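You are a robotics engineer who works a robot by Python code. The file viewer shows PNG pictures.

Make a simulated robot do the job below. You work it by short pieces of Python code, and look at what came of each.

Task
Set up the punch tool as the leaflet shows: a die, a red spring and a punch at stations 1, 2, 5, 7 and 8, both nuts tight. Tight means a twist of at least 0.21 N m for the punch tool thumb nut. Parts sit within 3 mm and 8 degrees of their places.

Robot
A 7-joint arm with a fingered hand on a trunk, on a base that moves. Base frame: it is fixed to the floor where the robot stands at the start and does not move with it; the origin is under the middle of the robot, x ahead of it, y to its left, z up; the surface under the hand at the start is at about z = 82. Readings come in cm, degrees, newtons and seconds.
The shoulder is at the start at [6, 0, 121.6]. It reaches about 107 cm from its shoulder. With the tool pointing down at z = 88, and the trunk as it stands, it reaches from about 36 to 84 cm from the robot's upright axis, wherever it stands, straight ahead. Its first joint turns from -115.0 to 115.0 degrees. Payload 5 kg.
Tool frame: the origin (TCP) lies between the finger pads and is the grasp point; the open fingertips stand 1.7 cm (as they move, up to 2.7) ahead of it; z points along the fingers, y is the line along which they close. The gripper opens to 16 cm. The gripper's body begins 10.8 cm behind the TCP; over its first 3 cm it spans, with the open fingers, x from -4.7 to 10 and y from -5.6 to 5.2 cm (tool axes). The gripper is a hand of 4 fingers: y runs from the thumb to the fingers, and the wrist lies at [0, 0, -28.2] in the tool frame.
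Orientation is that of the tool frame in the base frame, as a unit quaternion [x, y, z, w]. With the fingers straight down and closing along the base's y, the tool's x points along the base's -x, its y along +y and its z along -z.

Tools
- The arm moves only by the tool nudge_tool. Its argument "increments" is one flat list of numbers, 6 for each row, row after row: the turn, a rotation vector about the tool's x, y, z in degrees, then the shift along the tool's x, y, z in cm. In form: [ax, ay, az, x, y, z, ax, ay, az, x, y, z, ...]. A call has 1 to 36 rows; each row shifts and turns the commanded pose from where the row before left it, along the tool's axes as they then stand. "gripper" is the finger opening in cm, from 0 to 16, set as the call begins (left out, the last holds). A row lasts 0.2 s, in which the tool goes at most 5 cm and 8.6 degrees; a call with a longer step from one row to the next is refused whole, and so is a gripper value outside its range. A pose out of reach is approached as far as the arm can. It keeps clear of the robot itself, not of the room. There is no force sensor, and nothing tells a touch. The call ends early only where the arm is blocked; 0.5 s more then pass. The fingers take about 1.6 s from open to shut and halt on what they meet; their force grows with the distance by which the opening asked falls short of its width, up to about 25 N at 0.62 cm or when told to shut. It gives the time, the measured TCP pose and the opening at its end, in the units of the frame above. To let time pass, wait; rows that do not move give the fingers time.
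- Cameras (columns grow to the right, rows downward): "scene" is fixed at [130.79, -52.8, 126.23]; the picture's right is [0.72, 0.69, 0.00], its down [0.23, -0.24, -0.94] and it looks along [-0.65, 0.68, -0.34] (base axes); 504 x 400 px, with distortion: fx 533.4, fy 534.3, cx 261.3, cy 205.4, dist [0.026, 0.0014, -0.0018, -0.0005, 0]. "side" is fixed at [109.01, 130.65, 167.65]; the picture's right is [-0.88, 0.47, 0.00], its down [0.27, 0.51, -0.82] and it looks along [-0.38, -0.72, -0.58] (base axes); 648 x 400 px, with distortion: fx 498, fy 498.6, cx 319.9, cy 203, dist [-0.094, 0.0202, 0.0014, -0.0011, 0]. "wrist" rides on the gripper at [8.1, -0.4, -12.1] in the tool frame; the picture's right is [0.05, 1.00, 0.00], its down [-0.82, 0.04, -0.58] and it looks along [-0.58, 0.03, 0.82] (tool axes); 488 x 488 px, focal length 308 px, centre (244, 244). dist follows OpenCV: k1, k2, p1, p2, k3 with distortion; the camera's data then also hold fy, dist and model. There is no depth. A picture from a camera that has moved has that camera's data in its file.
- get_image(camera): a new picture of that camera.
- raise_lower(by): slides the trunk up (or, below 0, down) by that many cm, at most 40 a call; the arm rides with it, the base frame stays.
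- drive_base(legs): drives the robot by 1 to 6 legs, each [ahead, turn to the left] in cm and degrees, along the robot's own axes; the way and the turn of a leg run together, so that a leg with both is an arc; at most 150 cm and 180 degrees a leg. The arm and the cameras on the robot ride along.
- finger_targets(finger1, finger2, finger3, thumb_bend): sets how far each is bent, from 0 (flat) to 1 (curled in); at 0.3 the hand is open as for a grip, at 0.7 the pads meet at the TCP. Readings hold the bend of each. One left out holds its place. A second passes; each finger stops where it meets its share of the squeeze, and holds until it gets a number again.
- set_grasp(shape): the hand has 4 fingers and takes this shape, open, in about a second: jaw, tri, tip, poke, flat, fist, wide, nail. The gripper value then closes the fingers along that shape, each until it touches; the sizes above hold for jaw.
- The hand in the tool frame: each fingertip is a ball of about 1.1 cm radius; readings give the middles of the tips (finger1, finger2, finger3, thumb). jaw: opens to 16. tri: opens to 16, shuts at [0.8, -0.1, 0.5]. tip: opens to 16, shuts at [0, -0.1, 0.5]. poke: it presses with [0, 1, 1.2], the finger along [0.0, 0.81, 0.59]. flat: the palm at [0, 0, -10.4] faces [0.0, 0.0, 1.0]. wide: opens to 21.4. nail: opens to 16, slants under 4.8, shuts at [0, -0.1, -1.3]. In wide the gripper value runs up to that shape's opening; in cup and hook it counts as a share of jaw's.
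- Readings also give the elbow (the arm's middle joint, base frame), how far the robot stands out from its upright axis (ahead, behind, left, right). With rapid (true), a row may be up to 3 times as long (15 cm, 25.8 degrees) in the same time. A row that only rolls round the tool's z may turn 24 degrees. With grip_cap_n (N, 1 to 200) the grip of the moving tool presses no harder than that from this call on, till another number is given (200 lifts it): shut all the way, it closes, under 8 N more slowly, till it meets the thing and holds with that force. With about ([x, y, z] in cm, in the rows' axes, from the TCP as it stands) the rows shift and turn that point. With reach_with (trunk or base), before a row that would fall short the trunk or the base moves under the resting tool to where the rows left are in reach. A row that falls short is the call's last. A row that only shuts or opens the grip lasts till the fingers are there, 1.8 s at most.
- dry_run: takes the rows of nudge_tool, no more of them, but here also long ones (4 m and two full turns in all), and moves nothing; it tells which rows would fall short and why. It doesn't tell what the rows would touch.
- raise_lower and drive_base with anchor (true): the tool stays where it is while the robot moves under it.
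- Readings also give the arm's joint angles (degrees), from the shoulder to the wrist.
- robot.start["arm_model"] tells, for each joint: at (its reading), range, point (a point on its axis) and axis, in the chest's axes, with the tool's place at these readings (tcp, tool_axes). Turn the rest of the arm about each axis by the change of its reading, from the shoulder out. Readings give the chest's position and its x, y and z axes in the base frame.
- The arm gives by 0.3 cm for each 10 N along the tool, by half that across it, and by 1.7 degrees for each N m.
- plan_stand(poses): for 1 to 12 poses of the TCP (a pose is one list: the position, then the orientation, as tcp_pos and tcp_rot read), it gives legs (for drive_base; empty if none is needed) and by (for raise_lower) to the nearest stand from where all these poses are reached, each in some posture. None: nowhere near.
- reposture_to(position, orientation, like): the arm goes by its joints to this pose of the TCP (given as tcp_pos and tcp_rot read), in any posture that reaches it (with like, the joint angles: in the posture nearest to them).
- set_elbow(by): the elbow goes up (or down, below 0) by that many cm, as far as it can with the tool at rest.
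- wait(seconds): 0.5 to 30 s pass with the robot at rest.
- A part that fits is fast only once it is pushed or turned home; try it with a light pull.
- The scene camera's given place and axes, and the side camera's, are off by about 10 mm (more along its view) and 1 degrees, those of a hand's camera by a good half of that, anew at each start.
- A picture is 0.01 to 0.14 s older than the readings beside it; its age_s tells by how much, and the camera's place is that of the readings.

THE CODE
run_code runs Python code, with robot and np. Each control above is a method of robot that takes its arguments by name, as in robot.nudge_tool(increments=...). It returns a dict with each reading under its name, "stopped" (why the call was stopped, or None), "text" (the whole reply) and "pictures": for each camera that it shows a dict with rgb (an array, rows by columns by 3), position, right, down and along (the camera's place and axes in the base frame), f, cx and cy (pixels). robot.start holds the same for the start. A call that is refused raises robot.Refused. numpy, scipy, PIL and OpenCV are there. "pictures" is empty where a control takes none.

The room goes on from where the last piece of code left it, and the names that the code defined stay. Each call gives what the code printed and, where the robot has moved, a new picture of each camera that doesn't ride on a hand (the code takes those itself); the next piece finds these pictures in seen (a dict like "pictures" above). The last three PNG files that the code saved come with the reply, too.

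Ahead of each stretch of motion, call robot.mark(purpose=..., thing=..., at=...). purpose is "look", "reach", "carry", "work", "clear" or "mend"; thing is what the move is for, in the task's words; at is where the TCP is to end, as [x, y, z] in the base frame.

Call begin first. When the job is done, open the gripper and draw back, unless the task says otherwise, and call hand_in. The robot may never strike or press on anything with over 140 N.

Request:
begin()

```text
The code runs in /workdir/runs/start0.
t: 0.0
tcp_pos: [28.98, 46.13, 116.7]
tcp_rot: [0.0, 1.0, 0.0, -0.001]
gripper_width: 15.98
shape: jaw
bend: [0.3, 0.3, 0.3, 0.3]
fingertips: [[3.03, 8.98, 0.7], [-0.02, 8.96, 0.72], [-3.0, 8.99, 0.6], [0.04, -9.21, 0.34]]
joint angles: [-38.3, 17.6, 30.4, 99.2, -31.6, 77.6, -40.5]
elbow: [16.38, 11.07, 157.4]
trunk travel left (down, up): [-82.5, 16.5]
robot x, y, heading: [-0.11, 0.23, -0.0]
stands out: [35.7, 30.2, 56.4, 34.5]
chest position: [0.0, 0.04, 121.56]
chest axes: [[1.0, 0.0, 0.0], [0.0, 1.0, -0.0002], [0.0, 0.0002, 1.0]]
at 0 s; pictures: scene, side
```

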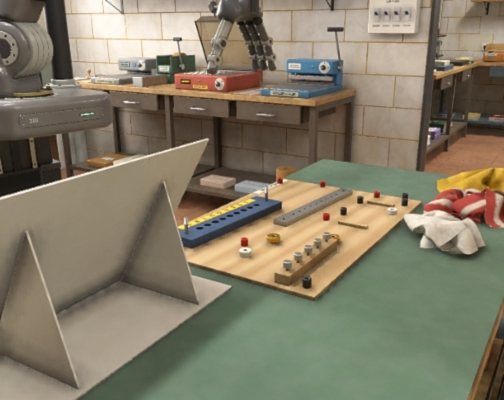

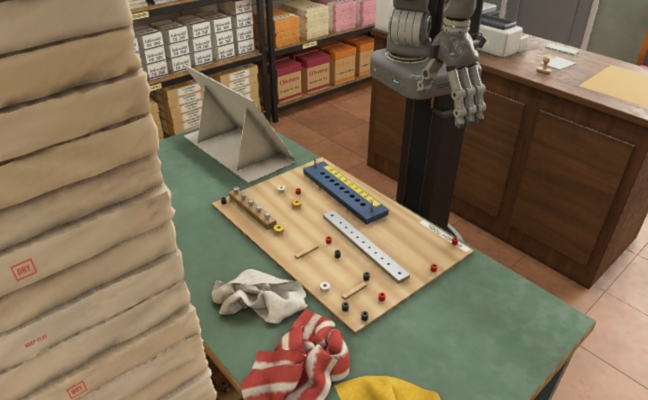

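```python
import numpy as np, cv2, json
from PIL import Image
print({k:(v if k!='pictures' else None) for k,v in robot.start.items()})
def save(rgb,name,s=2,box=None):
    im=Image.fromarray(np.asarray(rgb).astype(np.uint8))
    if box: im=im.crop(box)
    im=im.resize((int(im.width*s),int(im.height*s)),Image.LANCZOS); im.save(name)
P={}
for c in ['scene','side','wrist']:
    r=robot.get_image(camera=c); P[c]=r['pictures'][c]
    print(c,{k:v for k,v in P[c].items() if k!='rgb'})
save(P['scene']['rgb'],'scene.png',4,(150,150,450,320))
save(P['side']['rgb'],'side.png',4,(190,140,490,345))
save(P['wrist']['rgb'],'wrist.png',2)
```

```text
{'stopped': None, 'text': 't: 0.0\ntcp_pos: [28.98, 46.13, 116.7]\ntcp_rot: [0.0, 1.0, 0.0, -0.001]\ngripper_width: 15.98\nshape: jaw\nbend: [0.3, 0.3, 0.3, 0.3]\nfingertips: [[3.03, 8.98, 0.7], [-0.02, 8.96, 0.72], [-3.0, 8.99, 0.6], [0.04, -9.21, 0.34]]\njoint angles: [-38.3, 17.6, 30.4, 99.2, -31.6, 77.6, -40.5]\nelbow: [16.38, 11.07, 157.4]\ntrunk travel left (down, up): [-82.5, 16.5]\nrobot x, y, heading: [-0.11, 0.23, -0.0]\nstands out: [35.7, 30.2, 56.4, 34.5]\nchest position: [0.0, 0.04, 121.56]\nchest axes: [[1.0, 0.0, 0.0], [0.0, 1.0, -0.0002], [0.0, 0.0002, 1.0]]', 't': 0.0, 'tcp_pos': [28.98, 46.13, 116.7], 'tcp_rot': [0.0, 1.0, 0.0, -0.001], 'gripper_width': 15.98, 'shape': 'jaw', 'bend': [0.3, 0.3, 0.3, 0.3], 'fingertips': [[3.03, 8.98, 0.7], [-0.02, 8.96, 0.72], [-3.0, 8.99, 0.6], [0.04, -9.21, 0.34]], 'joint angles': [-38.3, 17.6, 30.4, 99.2, -31.6, 77.6, -40.5], 'elbow': [16.38, 11.07, 157.4], 'trunk travel left (down, up)': [-82.5, 16.5], 'robot x, y, heading': [-0.11, 0.23, -0.0], 'stands out': [35.7, 30.2, 56.4, 34.5], 'chest position': [0.0, 0.04, 121.56], 'chest axes': [[1.0, 0.0, 0.0], [0.0, 1.0, -0.0002], [0.0, 0.0002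, 1.0]], 'pictures': None, 'arm_model': {'at': [-38.25, 17.59, 30.38, 99.25, -31.57, 77.64, -40.48], 'range': [[-112.0, 112.0], [-18.0, 155.0], [-147.0, 147.0], [2.0, 147.0], [-164.0, 164.0], [-164.0, 164.0], [-172.0, 172.0]], 'point': [[6.0, -0.02, -9.99], [6.0, -0.02, 0.01], [8.75, 2.14, 11.07], [16.49, 10.79, 35.86], [21.28, 22.97, 34.25], [29.04, 46.08, 23.28], [29.04, 46.09, 16.28]], 'axis': [[0.0, 0.0002, -1.0], [-0.6191, 0.7853, 0.0001], [0.2373, 0.1869, 0.9533], [-0.9127, 0.3789, 0.1529], [0.2901, 0.8646, -0.4103], [-0.6587, 0.5623, -0.4999], [0.0, 0.0004, -1.0]], 'slides': [False, False, False, False, False, False, False], 'tcp': [29.04, 46.09, -4.89], 'tool_axes': [[-1.0, -0.0001, 0.0], [-0.0001, 1.0, 0.0004], [0.0, 0.0004, -1.0]]}}
scene {'position': array([130.79, -52.8 , 126.23]), 'right': array([0.7231, 0.6907, 0.    ]), 'down': array([ 0.2324, -0.2433, -0.9417]), 'along': array([-0.6504,  0.681 , -0.3365]), 'f': 533.4, 'cx': 261.3, 'cy': 205.4, 'fy': 534.3, 'dist': array([ 0.026 ,  0.0014, -0.0018, -0.0005,  0.    ]), 'model': 'radial', 'age_s': 0.09}
side {'position': array([109.01, 130.65, 167.65]), 'right': array([-0.8817,  0.4719,  0.    ]), 'down': array([ 0.2731,  0.5102, -0.8155]), 'along': array([-0.3849, -0.719 , -0.5787]), 'f': 498.0, 'cx': 319.9, 'cy': 203.0, 'fy': 498.6, 'dist': array([-0.094 ,  0.0202,  0.0014, -0.0011,  0.    ]), 'model': 'radial', 'age_s': 0.088}
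wrist {'position': array([ 20.97,  45.57, 128.77]), 'right': array([-5.190e-02,  9.987e-01, -7.000e-04]), 'down': array([0.8153, 0.0428, 0.5774]), 'along': array([ 0.5766,  0.0293, -0.8164]), 'f': 308.4, 'cx': 244.0, 'cy': 244.0, 'age_s': 0.04}
at 0 s; pictures: scene.png, side.png, wrist.png
```

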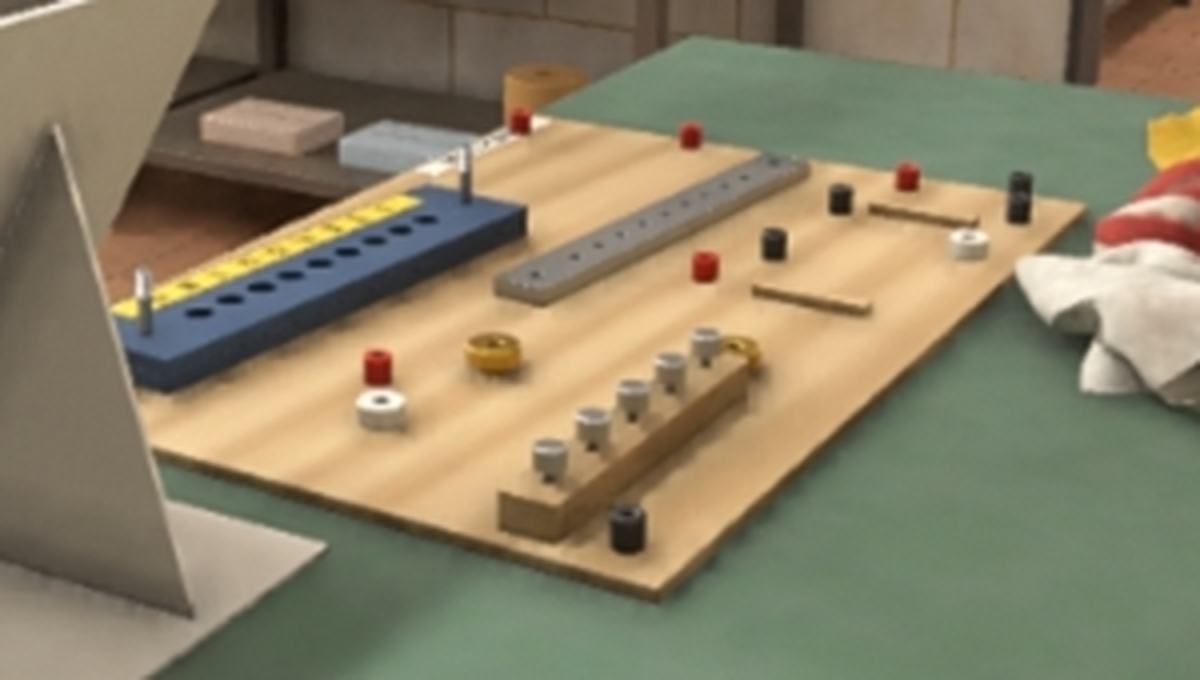

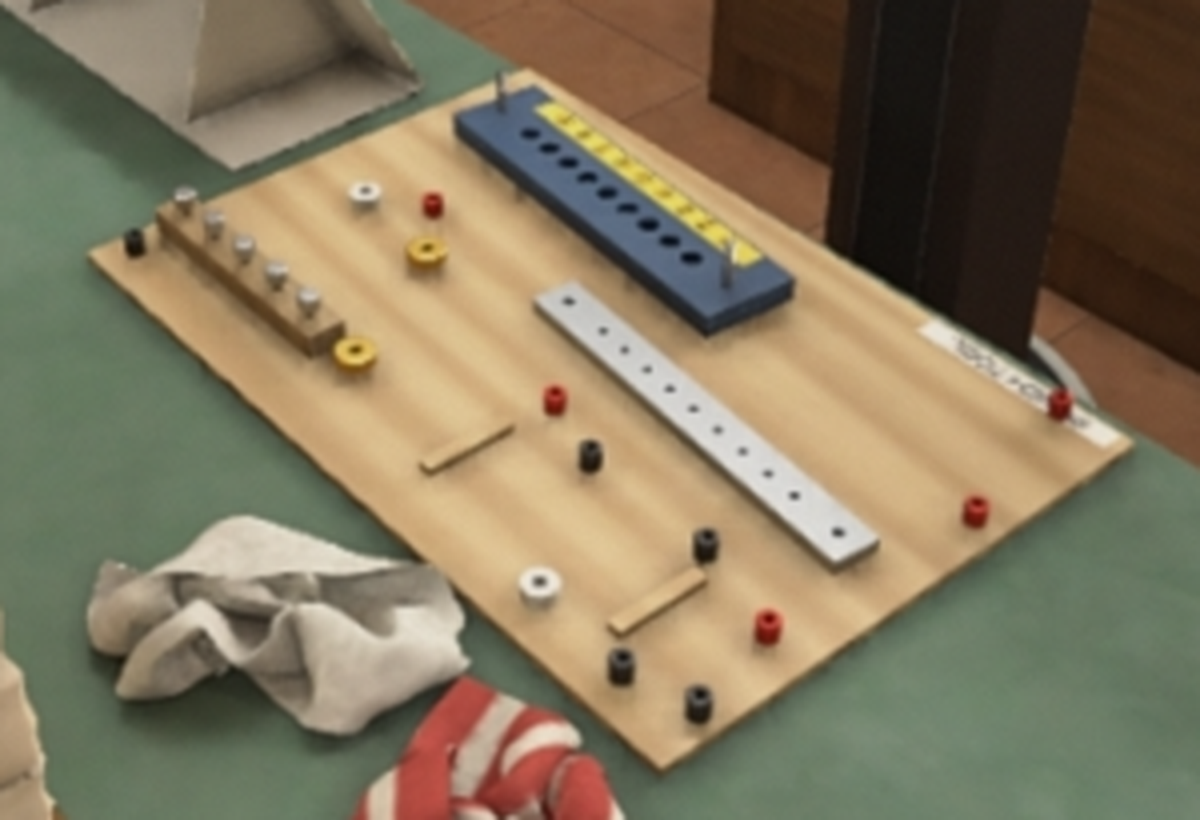

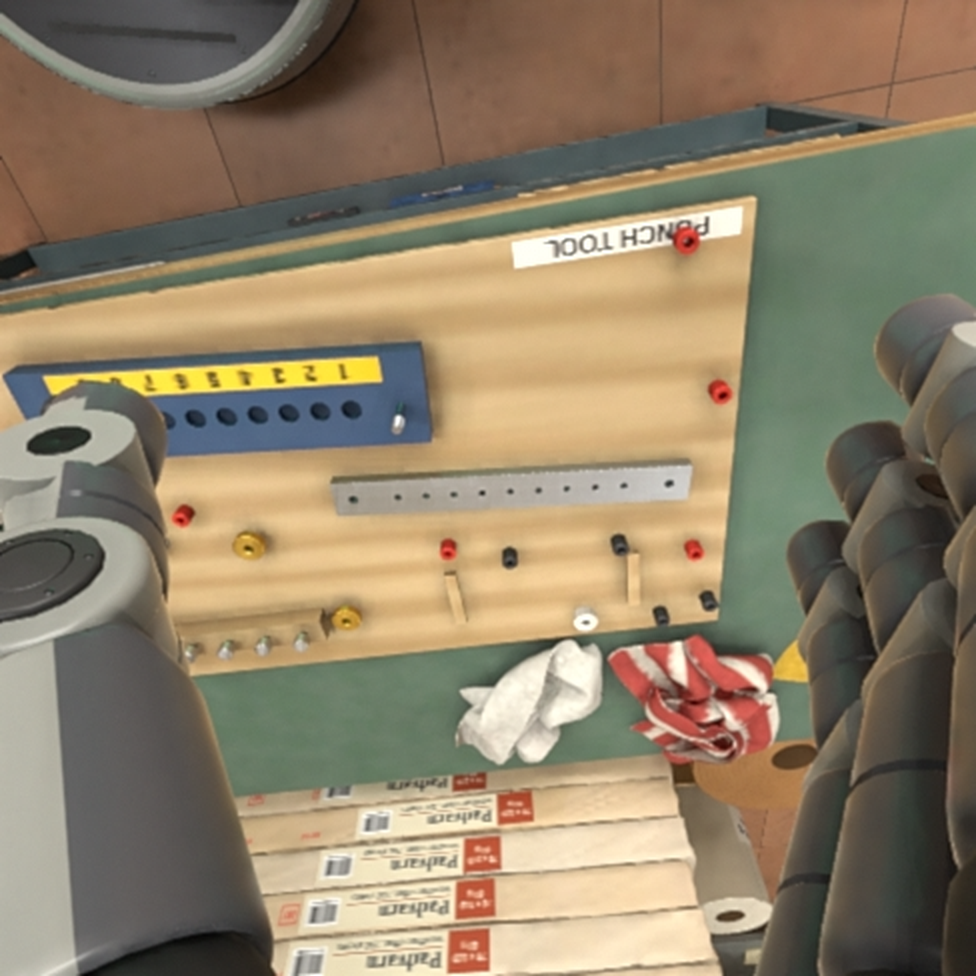

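```python
from scipy.spatial.transform import Rotation as R
from scipy.optimize import least_squares
def camR(c): return np.array([c['right'],c['down'],c['along']],float)
def K(c): return np.array([[c['f'],0,c['cx']],[0,c.get('fy',c['f']),c['cy']],[0,0,1.]])
def ray(c,uv):
    p=cv2.undistortPoints(np.array([[uv]],float),K(c),np.array(c.get('dist',np.zeros(5)),float))[0,0]
    d=camR(c).T@np.array([p[0],p[1],1]); return d/np.linalg.norm(d)
def proj(c,X):
    X=np.atleast_2d(np.array(X,float)); Y=(X-c['position'])@camR(c).T
    return cv2.projectPoints(Y,np.zeros(3),np.zeros(3),K(c),np.array(c.get('dist',np.zeros(5)),float))[0][:,0]
def onz(c,uv,z):
    d=ray(c,uv); return c['position']+d*(z-c['position'][2])/d[2]
def tri(obs):
    A=np.zeros((3,3));b=np.zeros(3)
    for c,uv in obs:
        d=ray(c,uv);M=np.eye(3)-np.outer(d,d);A+=M;b+=M@c['position']
    X=np.linalg.solve(A,b); return X,[np.round(proj(c,X)[0]-uv,1) for c,uv in obs]
np.set_printoptions(precision=2,suppress=True,linewidth=150)
sc=lambda u,v:(150+u/4-.375,150+v/4-.375)
sd=lambda u,v:(190+u/4-.375,140+v/4-.375)
wr=lambda u,v:(u/2-.25,v/2-.25)
pts={'red_label':((520,121),(1060,404),(686,241)),
'red2':((690,135),(976,511),(720,392)),
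'red3':((907,177),(768,627),(694,550)),
'red4':((705,266),(555,400),(448,549)),
'red5':((377,367),(433,204),(183,516)),
'blk1':((773,243),(590,456),(510,557)),
'blk2':((840,198),(706,545),(619,545)),
'blk3':((1019,207),(621,666),(660,616)),
'blk4':((1020,186),(698,704),(709,601)),
'blk5':((627,528),(134,241),None),
'white1':((968,243),(540,585),(585,620)),
'white2':((381,409),(365,194),None),
'nut1':((494,353),(426,252),(249,545)),
'nut2':((740,352),(354,353),(346,618)),
'c_far_left':((1087,205),(661,771),(718,620)),
'c_near_left':((548,117),(1134,443),(757,197)),
'c_far_right':((658,596),(90,254),None),
'studL':((465,147),(732,242),(397,428)),
'studR':((142,270),(501,74),None),
'hole1':((424,219),(691,258),(351,409)),
'hole9':((199,313),(530,133),None),
'barR':((535,274),(569,301),(353,499)),
'barL':((775,162),(838,532),(669,484)),
'punch1':((706,335),(308,294),(302,644)),
'punch5':((549,447),(184,192),None)}
for k,(a,b,c) in pts.items():
    o=[(P['scene'],sc(*a)),(P['side'],sd(*b))]+([(P['wrist'],wr(*c))] if c else [])
    print(k,*tri(o))
for n,a,b in [('standcorner',(231,286),(248,182)),('top',(209,139),(252,101))]:
    print(n,*tri([(P['scene'],a),(P['side'],b)]))
save(P['side']['rgb'],'side.png',5,(150,50,330,200))
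save(P['scene']['rgb'],'scene.png',2.5)
```

```text
red_label [30.85 59.22 82.49] [array([-0.8, -6.3]), array([-1.7,  6.6]), array([-6.3, -3.3])]
red2 [42.27 64.67 82.63] [array([-0.8, -6.4]), array([-1.7,  6.3]), array([-5.9, -3.4])]
red3 [59.   66.57 82.75] [array([-0.8, -6.5]), array([-1.8,  5.9]), array([-5.1, -3.4])]
red4 [60.14 42.9  82.93] [array([-0.8, -6.2]), array([-2.1,  5.2]), array([-3.8, -2.7])]
red5 [57.31 18.43 83.11] [array([-1.5, -6.1]), array([-2.5,  4.3]), array([-2.7, -2.4])]
blk1 [60.8  48.89 82.98] [array([-0.6, -6.1]), array([-1.8,  5.3]), array([-4.2, -2.8])]
blk2 [58.64 59.23 82.92] [array([-0.7, -6.3]), array([-1.9,  5.6]), array([-4.6, -3.3])]
blk3 [68.05 65.18 83.  ] [array([-0.9, -6.2]), array([-1.8,  5.5]), array([-4.4, -3.1])]
blk4 [65.64 69.66 82.88] [array([-0.7, -6.5]), array([-1.5,  5.8]), array([-5.2, -3.4])]
blk5 [78.52 12.12 83.34] [array([-4.5, -4.5]), array([-2.2,  3. ])]
white1 [69.08 57.39 82.95] [array([-0.7, -6.6]), array([-2. ,  5.5]), array([-4.3, -3.3])]
white2 [60.94 14.39 82.94] [array([-4.2, -5.1]), array([-2.1,  3.8])]
nut1 [60.52 23.94 83.18] [array([-1.4, -6.2]), array([-2.5,  4.5]), array([-2.9, -2.3])]
nut2 [70.04 32.51 83.4 ] [array([-1.9, -6.2]), array([-2.5,  4.8]), array([-2.6, -1.9])]
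c_far_left [69.37 71.91 81.85] [array([-0.6, -6.4]), array([-1.6,  5.5]), array([-5. , -3.6])]
c_near_left [28.42 64.1  81.37] [array([-3.1, -6.6]), array([-1.5,  7.9]), array([-5.7,  0.5])]
c_far_right [81.58 10.32 82.01] [array([-5.2, -4.9]), array([-2.5,  3.2])]
studL [44.2  39.14 87.73] [array([-1. , -6.2]), array([-2. ,  5.8]), array([-4.4, -3. ])]
studR [47.2  10.78 87.73] [array([-3.6, -5.2]), array([-1.6,  3.9])]
hole1 [44.74 34.98 84.07] [array([-0.9, -5.8]), array([-2.1,  5.2]), array([-4. , -2.8])]
hole9 [46.79 14.65 84.18] [array([-3.9, -5.4]), array([-1.9,  4.2])]
barR [54.36 34.28 83.26] [array([-1. , -6.1]), array([-2.3,  5.1]), array([-3.6, -2.7])]
barL [51.21 62.38 83.09] [array([-0.9, -6.5]), array([-2. ,  6.1]), array([-5.1, -3.3])]
punch1 [71.25 28.22 85.99] [array([-0.8, -6.4]), array([-2. ,  4.7]), array([-3.6, -2.1])]
punch5 [74.23 11.81 86.  ] [array([-4.5, -4.9]), array([-2.2,  3.3])]
standcorner [67.74  4.3  81.65] [array([-4.3, -5. ]), array([-1.9,  3.2])]
top [ 63.8    3.9  107.85] [array([-3.8, -6.6]), array([-1.1,  4.2])]
at 0 s; pictures: side.png, scene.png
```

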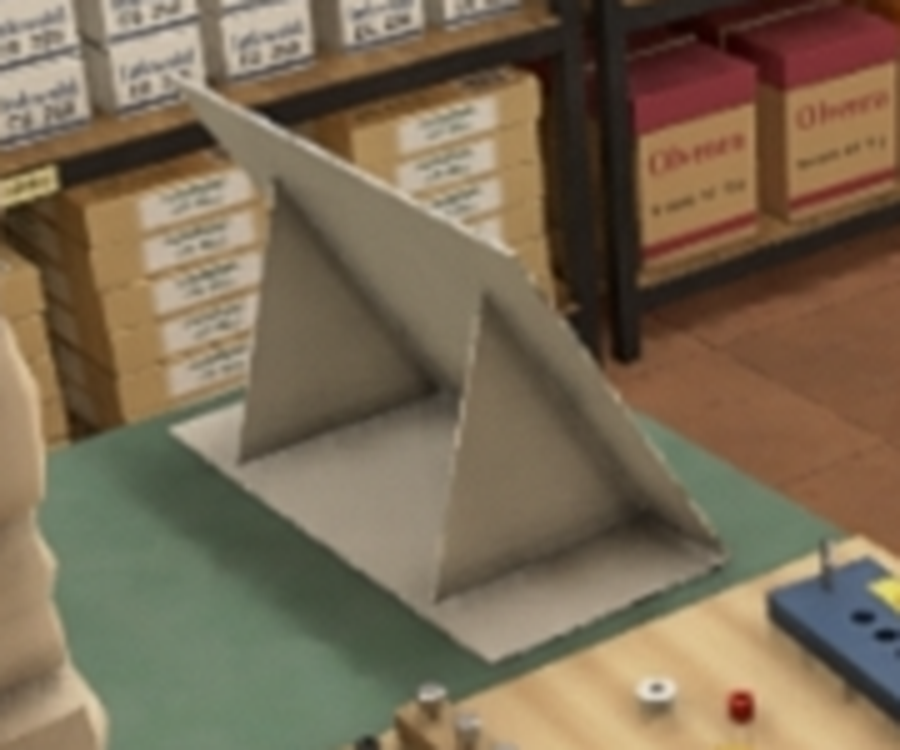

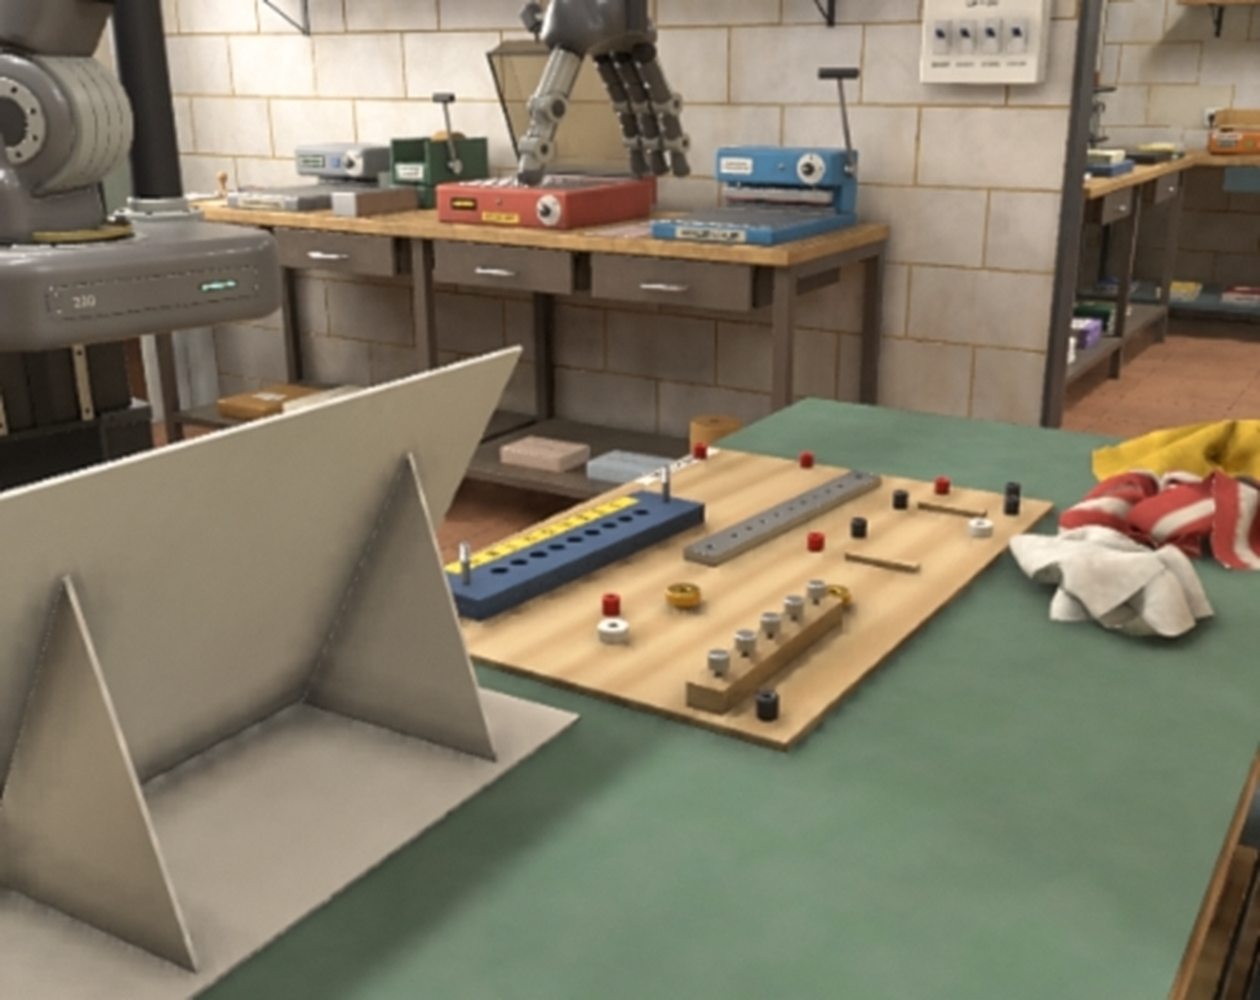

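```python
S=P['side']
for n,uv,z in [('backL',(249,182.4),81.6),('frontL',(295,161),81.6),('backR',(184,136),81.6),('topL',(252,101),107.85),('topR',(185.6,66.4),107.85)]:
    print(n,onz(S,uv,z))
st=robot.start
CMD={'p':np.array(st['tcp_pos'],float),'R':R.from_quat(st['tcp_rot'])}
RD=R.from_quat([0,1,0,0])
def rot(yaw=0,pitch=0,roll=0):
    # fingers down, turned about base z by yaw; pitch>0 leans the fingers towards the hand's forward (-tool x)
    return R.from_euler('z',yaw,degrees=True)*R.from_euler('y',-pitch,degrees=True)*R.from_euler('x',roll,degrees=True)*RD
def rows_from(poses,p0=None,R0=None):
    p=CMD['p'].copy() if p0 is None else p0; Rr=CMD['R'] if R0 is None else R0; out=[]
    for q,Q in poses:
        out+=list((Rr.inv()*Q).as_rotvec(degrees=True))+list(Rr.inv().apply(q-p)); p=q;Rr=Q
    return [float(round(v,5)) for v in out]
Rl=rot(0,18)
Cc=np.array([27,-14,116.])
tp=Cc-Rl.apply([8.1,-.4,-12.1]); print(tp,Rl.apply([-.58,.03,.82]))
print(robot.dry_run(increments=rows_from([(tp,Rl)]))['text'])
```

```text
backL [66.3   3.15 81.6 ]
frontL [47.62 -1.93 81.6 ]
backR [ 76.03 -38.12  81.6 ]
topL [ 62.39   1.28 107.85]
topR [ 71.66 -37.55 107.85]
[ 38.44 -13.6  107.  ] [ 0.81  0.03 -0.6 ]
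would fall short: row 1 (row 1: joint 2, 4 at its end (1 is at the shoulder); short by 22.5 cm and 7.0 degrees; another posture of the arm reaches the last pose; with reach_with the robot looks for a place from which the rows are in reach)
fingertips at the last pose, as now bent (base frame): [[35.9, -4.6, 105.4], [38.7, -4.6, 106.3], [41.6, -4.6, 107.3], [38.6, -22.8, 106.6]]
at 0 s; pictures: scene, side
```

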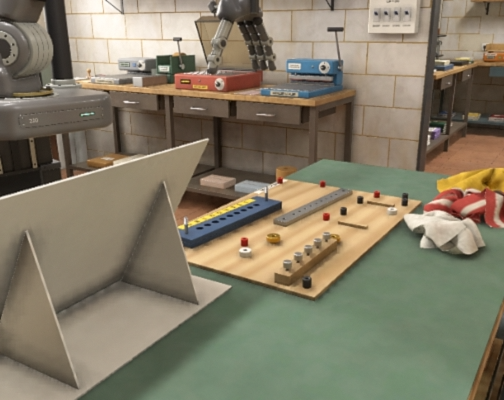

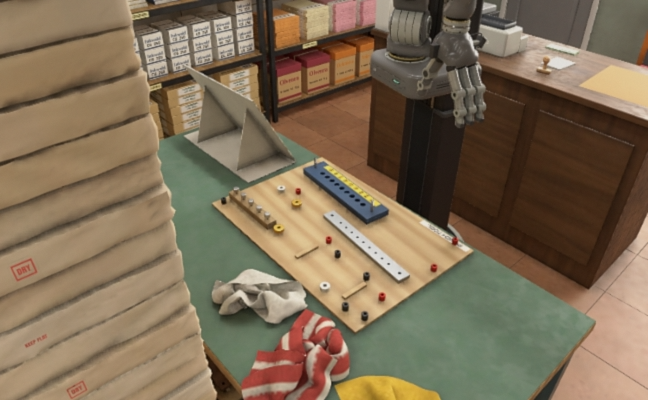

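```python
def path(wps,vmax=4.5,wmax=8.0,p0=None,R0=None,ease=True,blend=0.0):
    """wps: list of (pos,Rot). Returns list of poses, one for each row."""
    p=CMD['p'].copy() if p0 is None else np.array(p0,float); Rr=CMD['R'] if R0 is None else R0
    out=[]
    for q,Q in wps:
        q=np.array(q,float); rv=(Rr.inv()*Q).as_rotvec()
        n=max(1,int(np.ceil(max(np.linalg.norm(q-p)/vmax,np.degrees(np.linalg.norm(rv))/wmax)-1e-6)))
        for i in range(1,n+1):
            out.append((p+(q-p)*i/n,Rr*R.from_rotvec(rv*i/n)))
        p=q;Rr=Q
    return out
for C,yaw,pit in [((36,-10,122),-15,5),((36,-6,122),-25,5),((38,-14,122),-10,0),((38,-2,120),-35,8),((34,0,120),-35,10)]:
    Rl=rot(yaw,pit); tp=np.array(C)-Rl.apply([8.1,-.4,-12.1])
    print(C,tp,robot.dry_run(increments=rows_from(path([(tp,Rl)])))['text'])
```

```text
(36, -10, 122) [ 44.92 -11.98 110.65] every row is in reach
fingertips at the last pose, as now bent (base frame): [[44.5, -2.5, 109.7], [47.4, -3.3, 110.0], [50.3, -4.1, 110.3], [42.7, -20.9, 110.3]]
(36, -6, 122) [ 44.44  -9.49 110.65] every row is in reach
fingertips at the last pose, as now bent (base frame): [[45.7, -0.1, 109.7], [48.4, -1.4, 110.0], [51.1, -2.6, 110.3], [40.7, -17.9, 110.3]]
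(38, -14, 122) [ 46.05 -15.01 109.9 ] every row is in reach
fingertips at the last pose, as now bent (base frame): [[44.7, -5.6, 109.3], [47.7, -6.2, 109.3], [50.6, -6.7, 109.3], [44.5, -24.1, 109.6]]
(38, -2, 120) [ 46.18  -7.24 109.15] every row is in reach
fingertips at the last pose, as now bent (base frame): [[49.1, 1.7, 108.0], [51.5, 0.0, 108.5], [53.9, -1.7, 108.9], [41.0, -14.8, 108.8]]
(34, 0, 120) [ 42.48  -5.45 109.49] every row is in reach
fingertips at the last pose, as now bent (base frame): [[45.4, 3.5, 108.3], [47.8, 1.9, 108.8], [50.2, 0.2, 109.4], [37.3, -13.0, 109.1]]
at 0 s; pictures: scene, side
```

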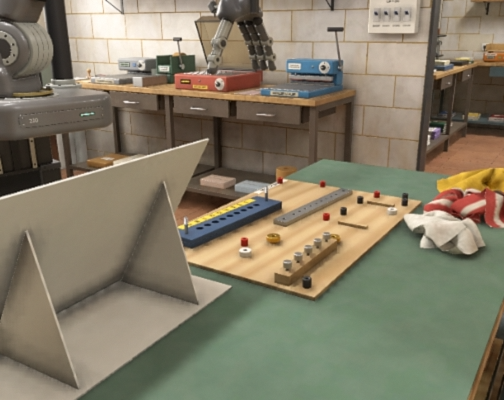

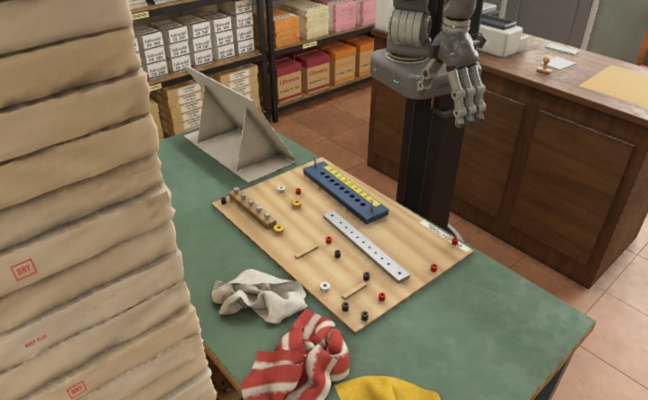

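```python
LAST={}
def upd(r):
    LAST.clear(); LAST.update(r)
    return r
def brief(r):
    e=(R.from_quat(r['tcp_rot'])*RD.inv()).as_euler('xyz',degrees=True)
    print('t',r['t'],'tcp',r['tcp_pos'],'rpy',e,'w',r['gripper_width'],'stopped',r['stopped'],'J',r['joint angles'])
def run(poses,gripper=None,quiet=False,**kw):
    assert len(poses)<=36,len(poses)
    a=dict(increments=rows_from(poses),**kw)
    if gripper is not None: a['gripper']=gripper
    r=upd(robot.nudge_tool(**a))
    CMD['p'],CMD['R']=poses[-1][0].copy(),poses[-1][1]
    if not quiet: brief(r)
    if r['stopped']:
        print(r['text']); CMD['p']=np.array(r['tcp_pos']);CMD['R']=R.from_quat(r['tcp_rot'])
    return r
IM={}
def snap(name,cam='wrist',s=2,box=None,show=True):
    r=robot.get_image(camera=cam); c=dict(r['pictures'][cam]); 
    for k in ['tcp_pos','tcp_rot','fingertips','gripper_width']: c[k]=r.get(k,LAST.get(k))
    IM[name]=c
    if show: save(c['rgb'],name+'.png',s,box)
    return c
IM['w0']=dict(P['wrist'],tcp_pos=st['tcp_pos'],tcp_rot=st['tcp_rot'])
Rl=rot(-15,5); tp=np.array((36,-10,122))-Rl.apply([8.1,-.4,-12.1])
robot.mark(purpose='look',thing='leaflet',at=[float(v) for v in tp])
ps=path([(tp,Rl)]); print(len(ps))
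run(ps[:6]); snap('w1')
run(ps[6:]); c=snap('w2',show=False)
save(c['rgb'][::-1,::-1],'leaf.png',3)
print(LAST['text'])
```

```text
14
t 1.7 tcp [35.95, 21.39, 114.05] rpy [ 0.24 -2.17 -6.54] w 15.98 stopped None J [-17.8, -4.9, 18.0, 127.8, -17.3, 64.5, -65.4]
t 3.8 tcp [44.95, -11.72, 110.74] rpy [  0.05  -4.85 -14.72] w 15.98 stopped None J [5.1, 1.7, -12.1, 126.8, -13.5, 54.4, -107.3]
t: 3.8
tcp_pos: [44.95, -11.72, 110.74]
tcp_rot: [0.128, 0.991, -0.005, 0.042]
gripper_width: 15.98
shape: jaw
bend: [0.3, 0.3, 0.3, 0.3]
fingertips: [[3.06, 8.99, 0.55], [0.03, 8.98, 0.63], [-3.0, 9.02, 0.68], [0.04, -9.21, 0.34]]
joint angles: [5.1, 1.7, -12.1, 126.8, -13.5, 54.4, -107.3]
elbow: [10.75, -1.39, 160.02]
joints allow a turn about the tool's z of: [280.0, -60.0]
trunk travel left (down, up): [-82.5, 16.5]
robot x, y, heading: [-0.11, 0.23, -0.0]
stands out: [51.6, 30.2, 34.5, 34.5]
chest position: [-0.01, 0.03, 121.56]
chest axes: [[1.0, 0.0, 0.0001], [0.0, 1.0, -0.0002], [-0.0001, 0.0002, 1.0]]
at 4 s; pictures: scene, side, w1.png, leaf.png
```

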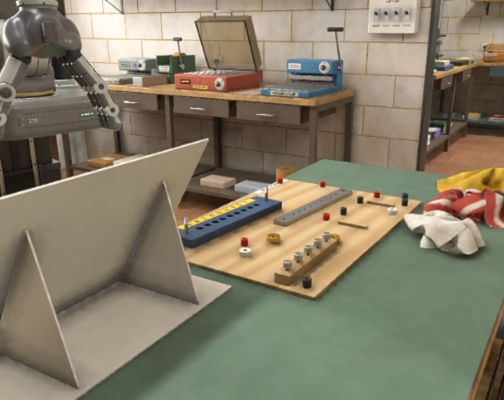

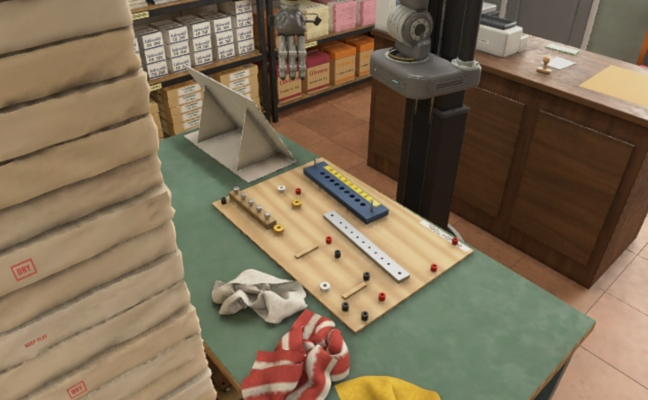

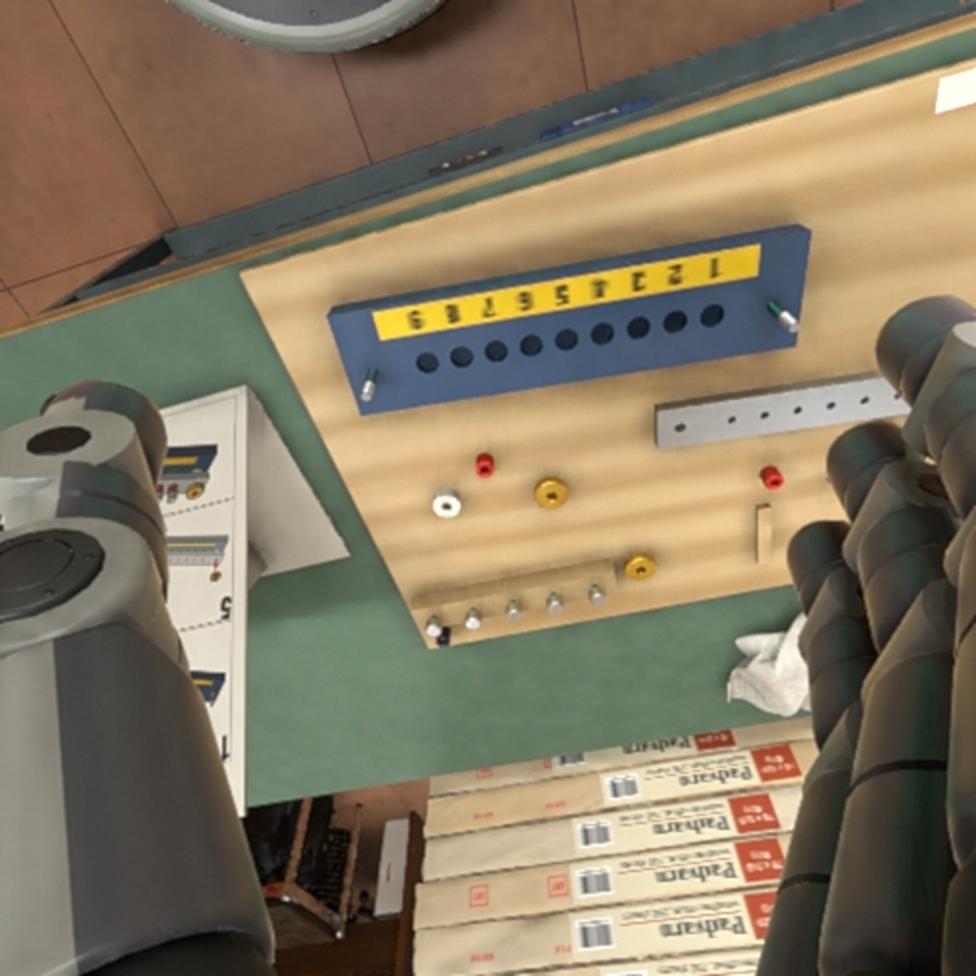

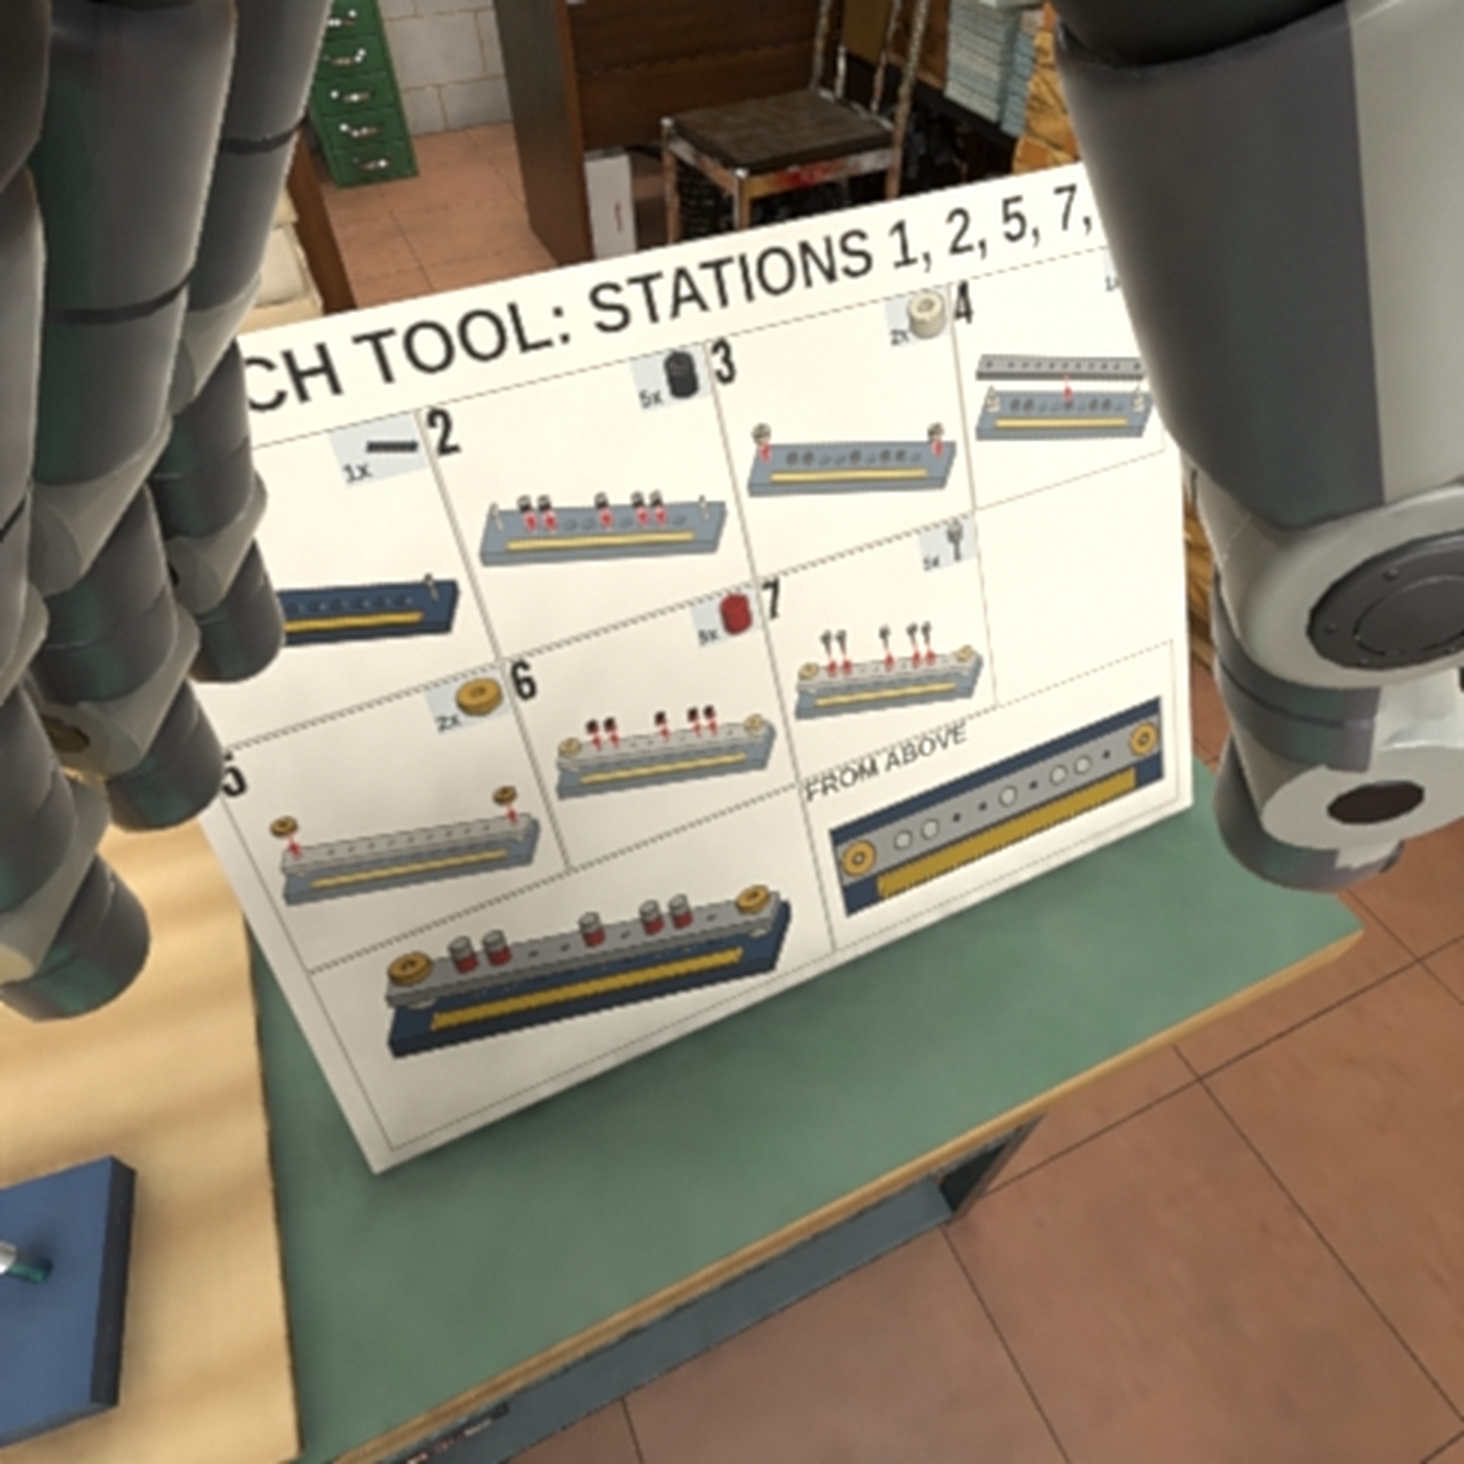

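```python
acc=[IM['w2']['rgb'].astype(float)]+[robot.get_image(camera='wrist')['pictures']['wrist']['rgb'].astype(float) for i in range(5)]
a=np.mean(acc,0)[::-1,::-1]
save(a,'l1.png',7,(200,80,400,200))
save(a,'l2.png',7,(60,180,270,360))
save(a,'l3.png',8,(240,160,400,320))
print([np.abs(x-acc[0]).mean() for x in acc])
```

```text
[np.float64(0.0), np.float64(8.008338092358684), np.float64(15.508524254232734), np.float64(18.308352649377408), np.float64(15.239155021051689), np.float64(9.446425971960942)]
at 4 s; pictures: l1.png, l2.png, l3.png
```

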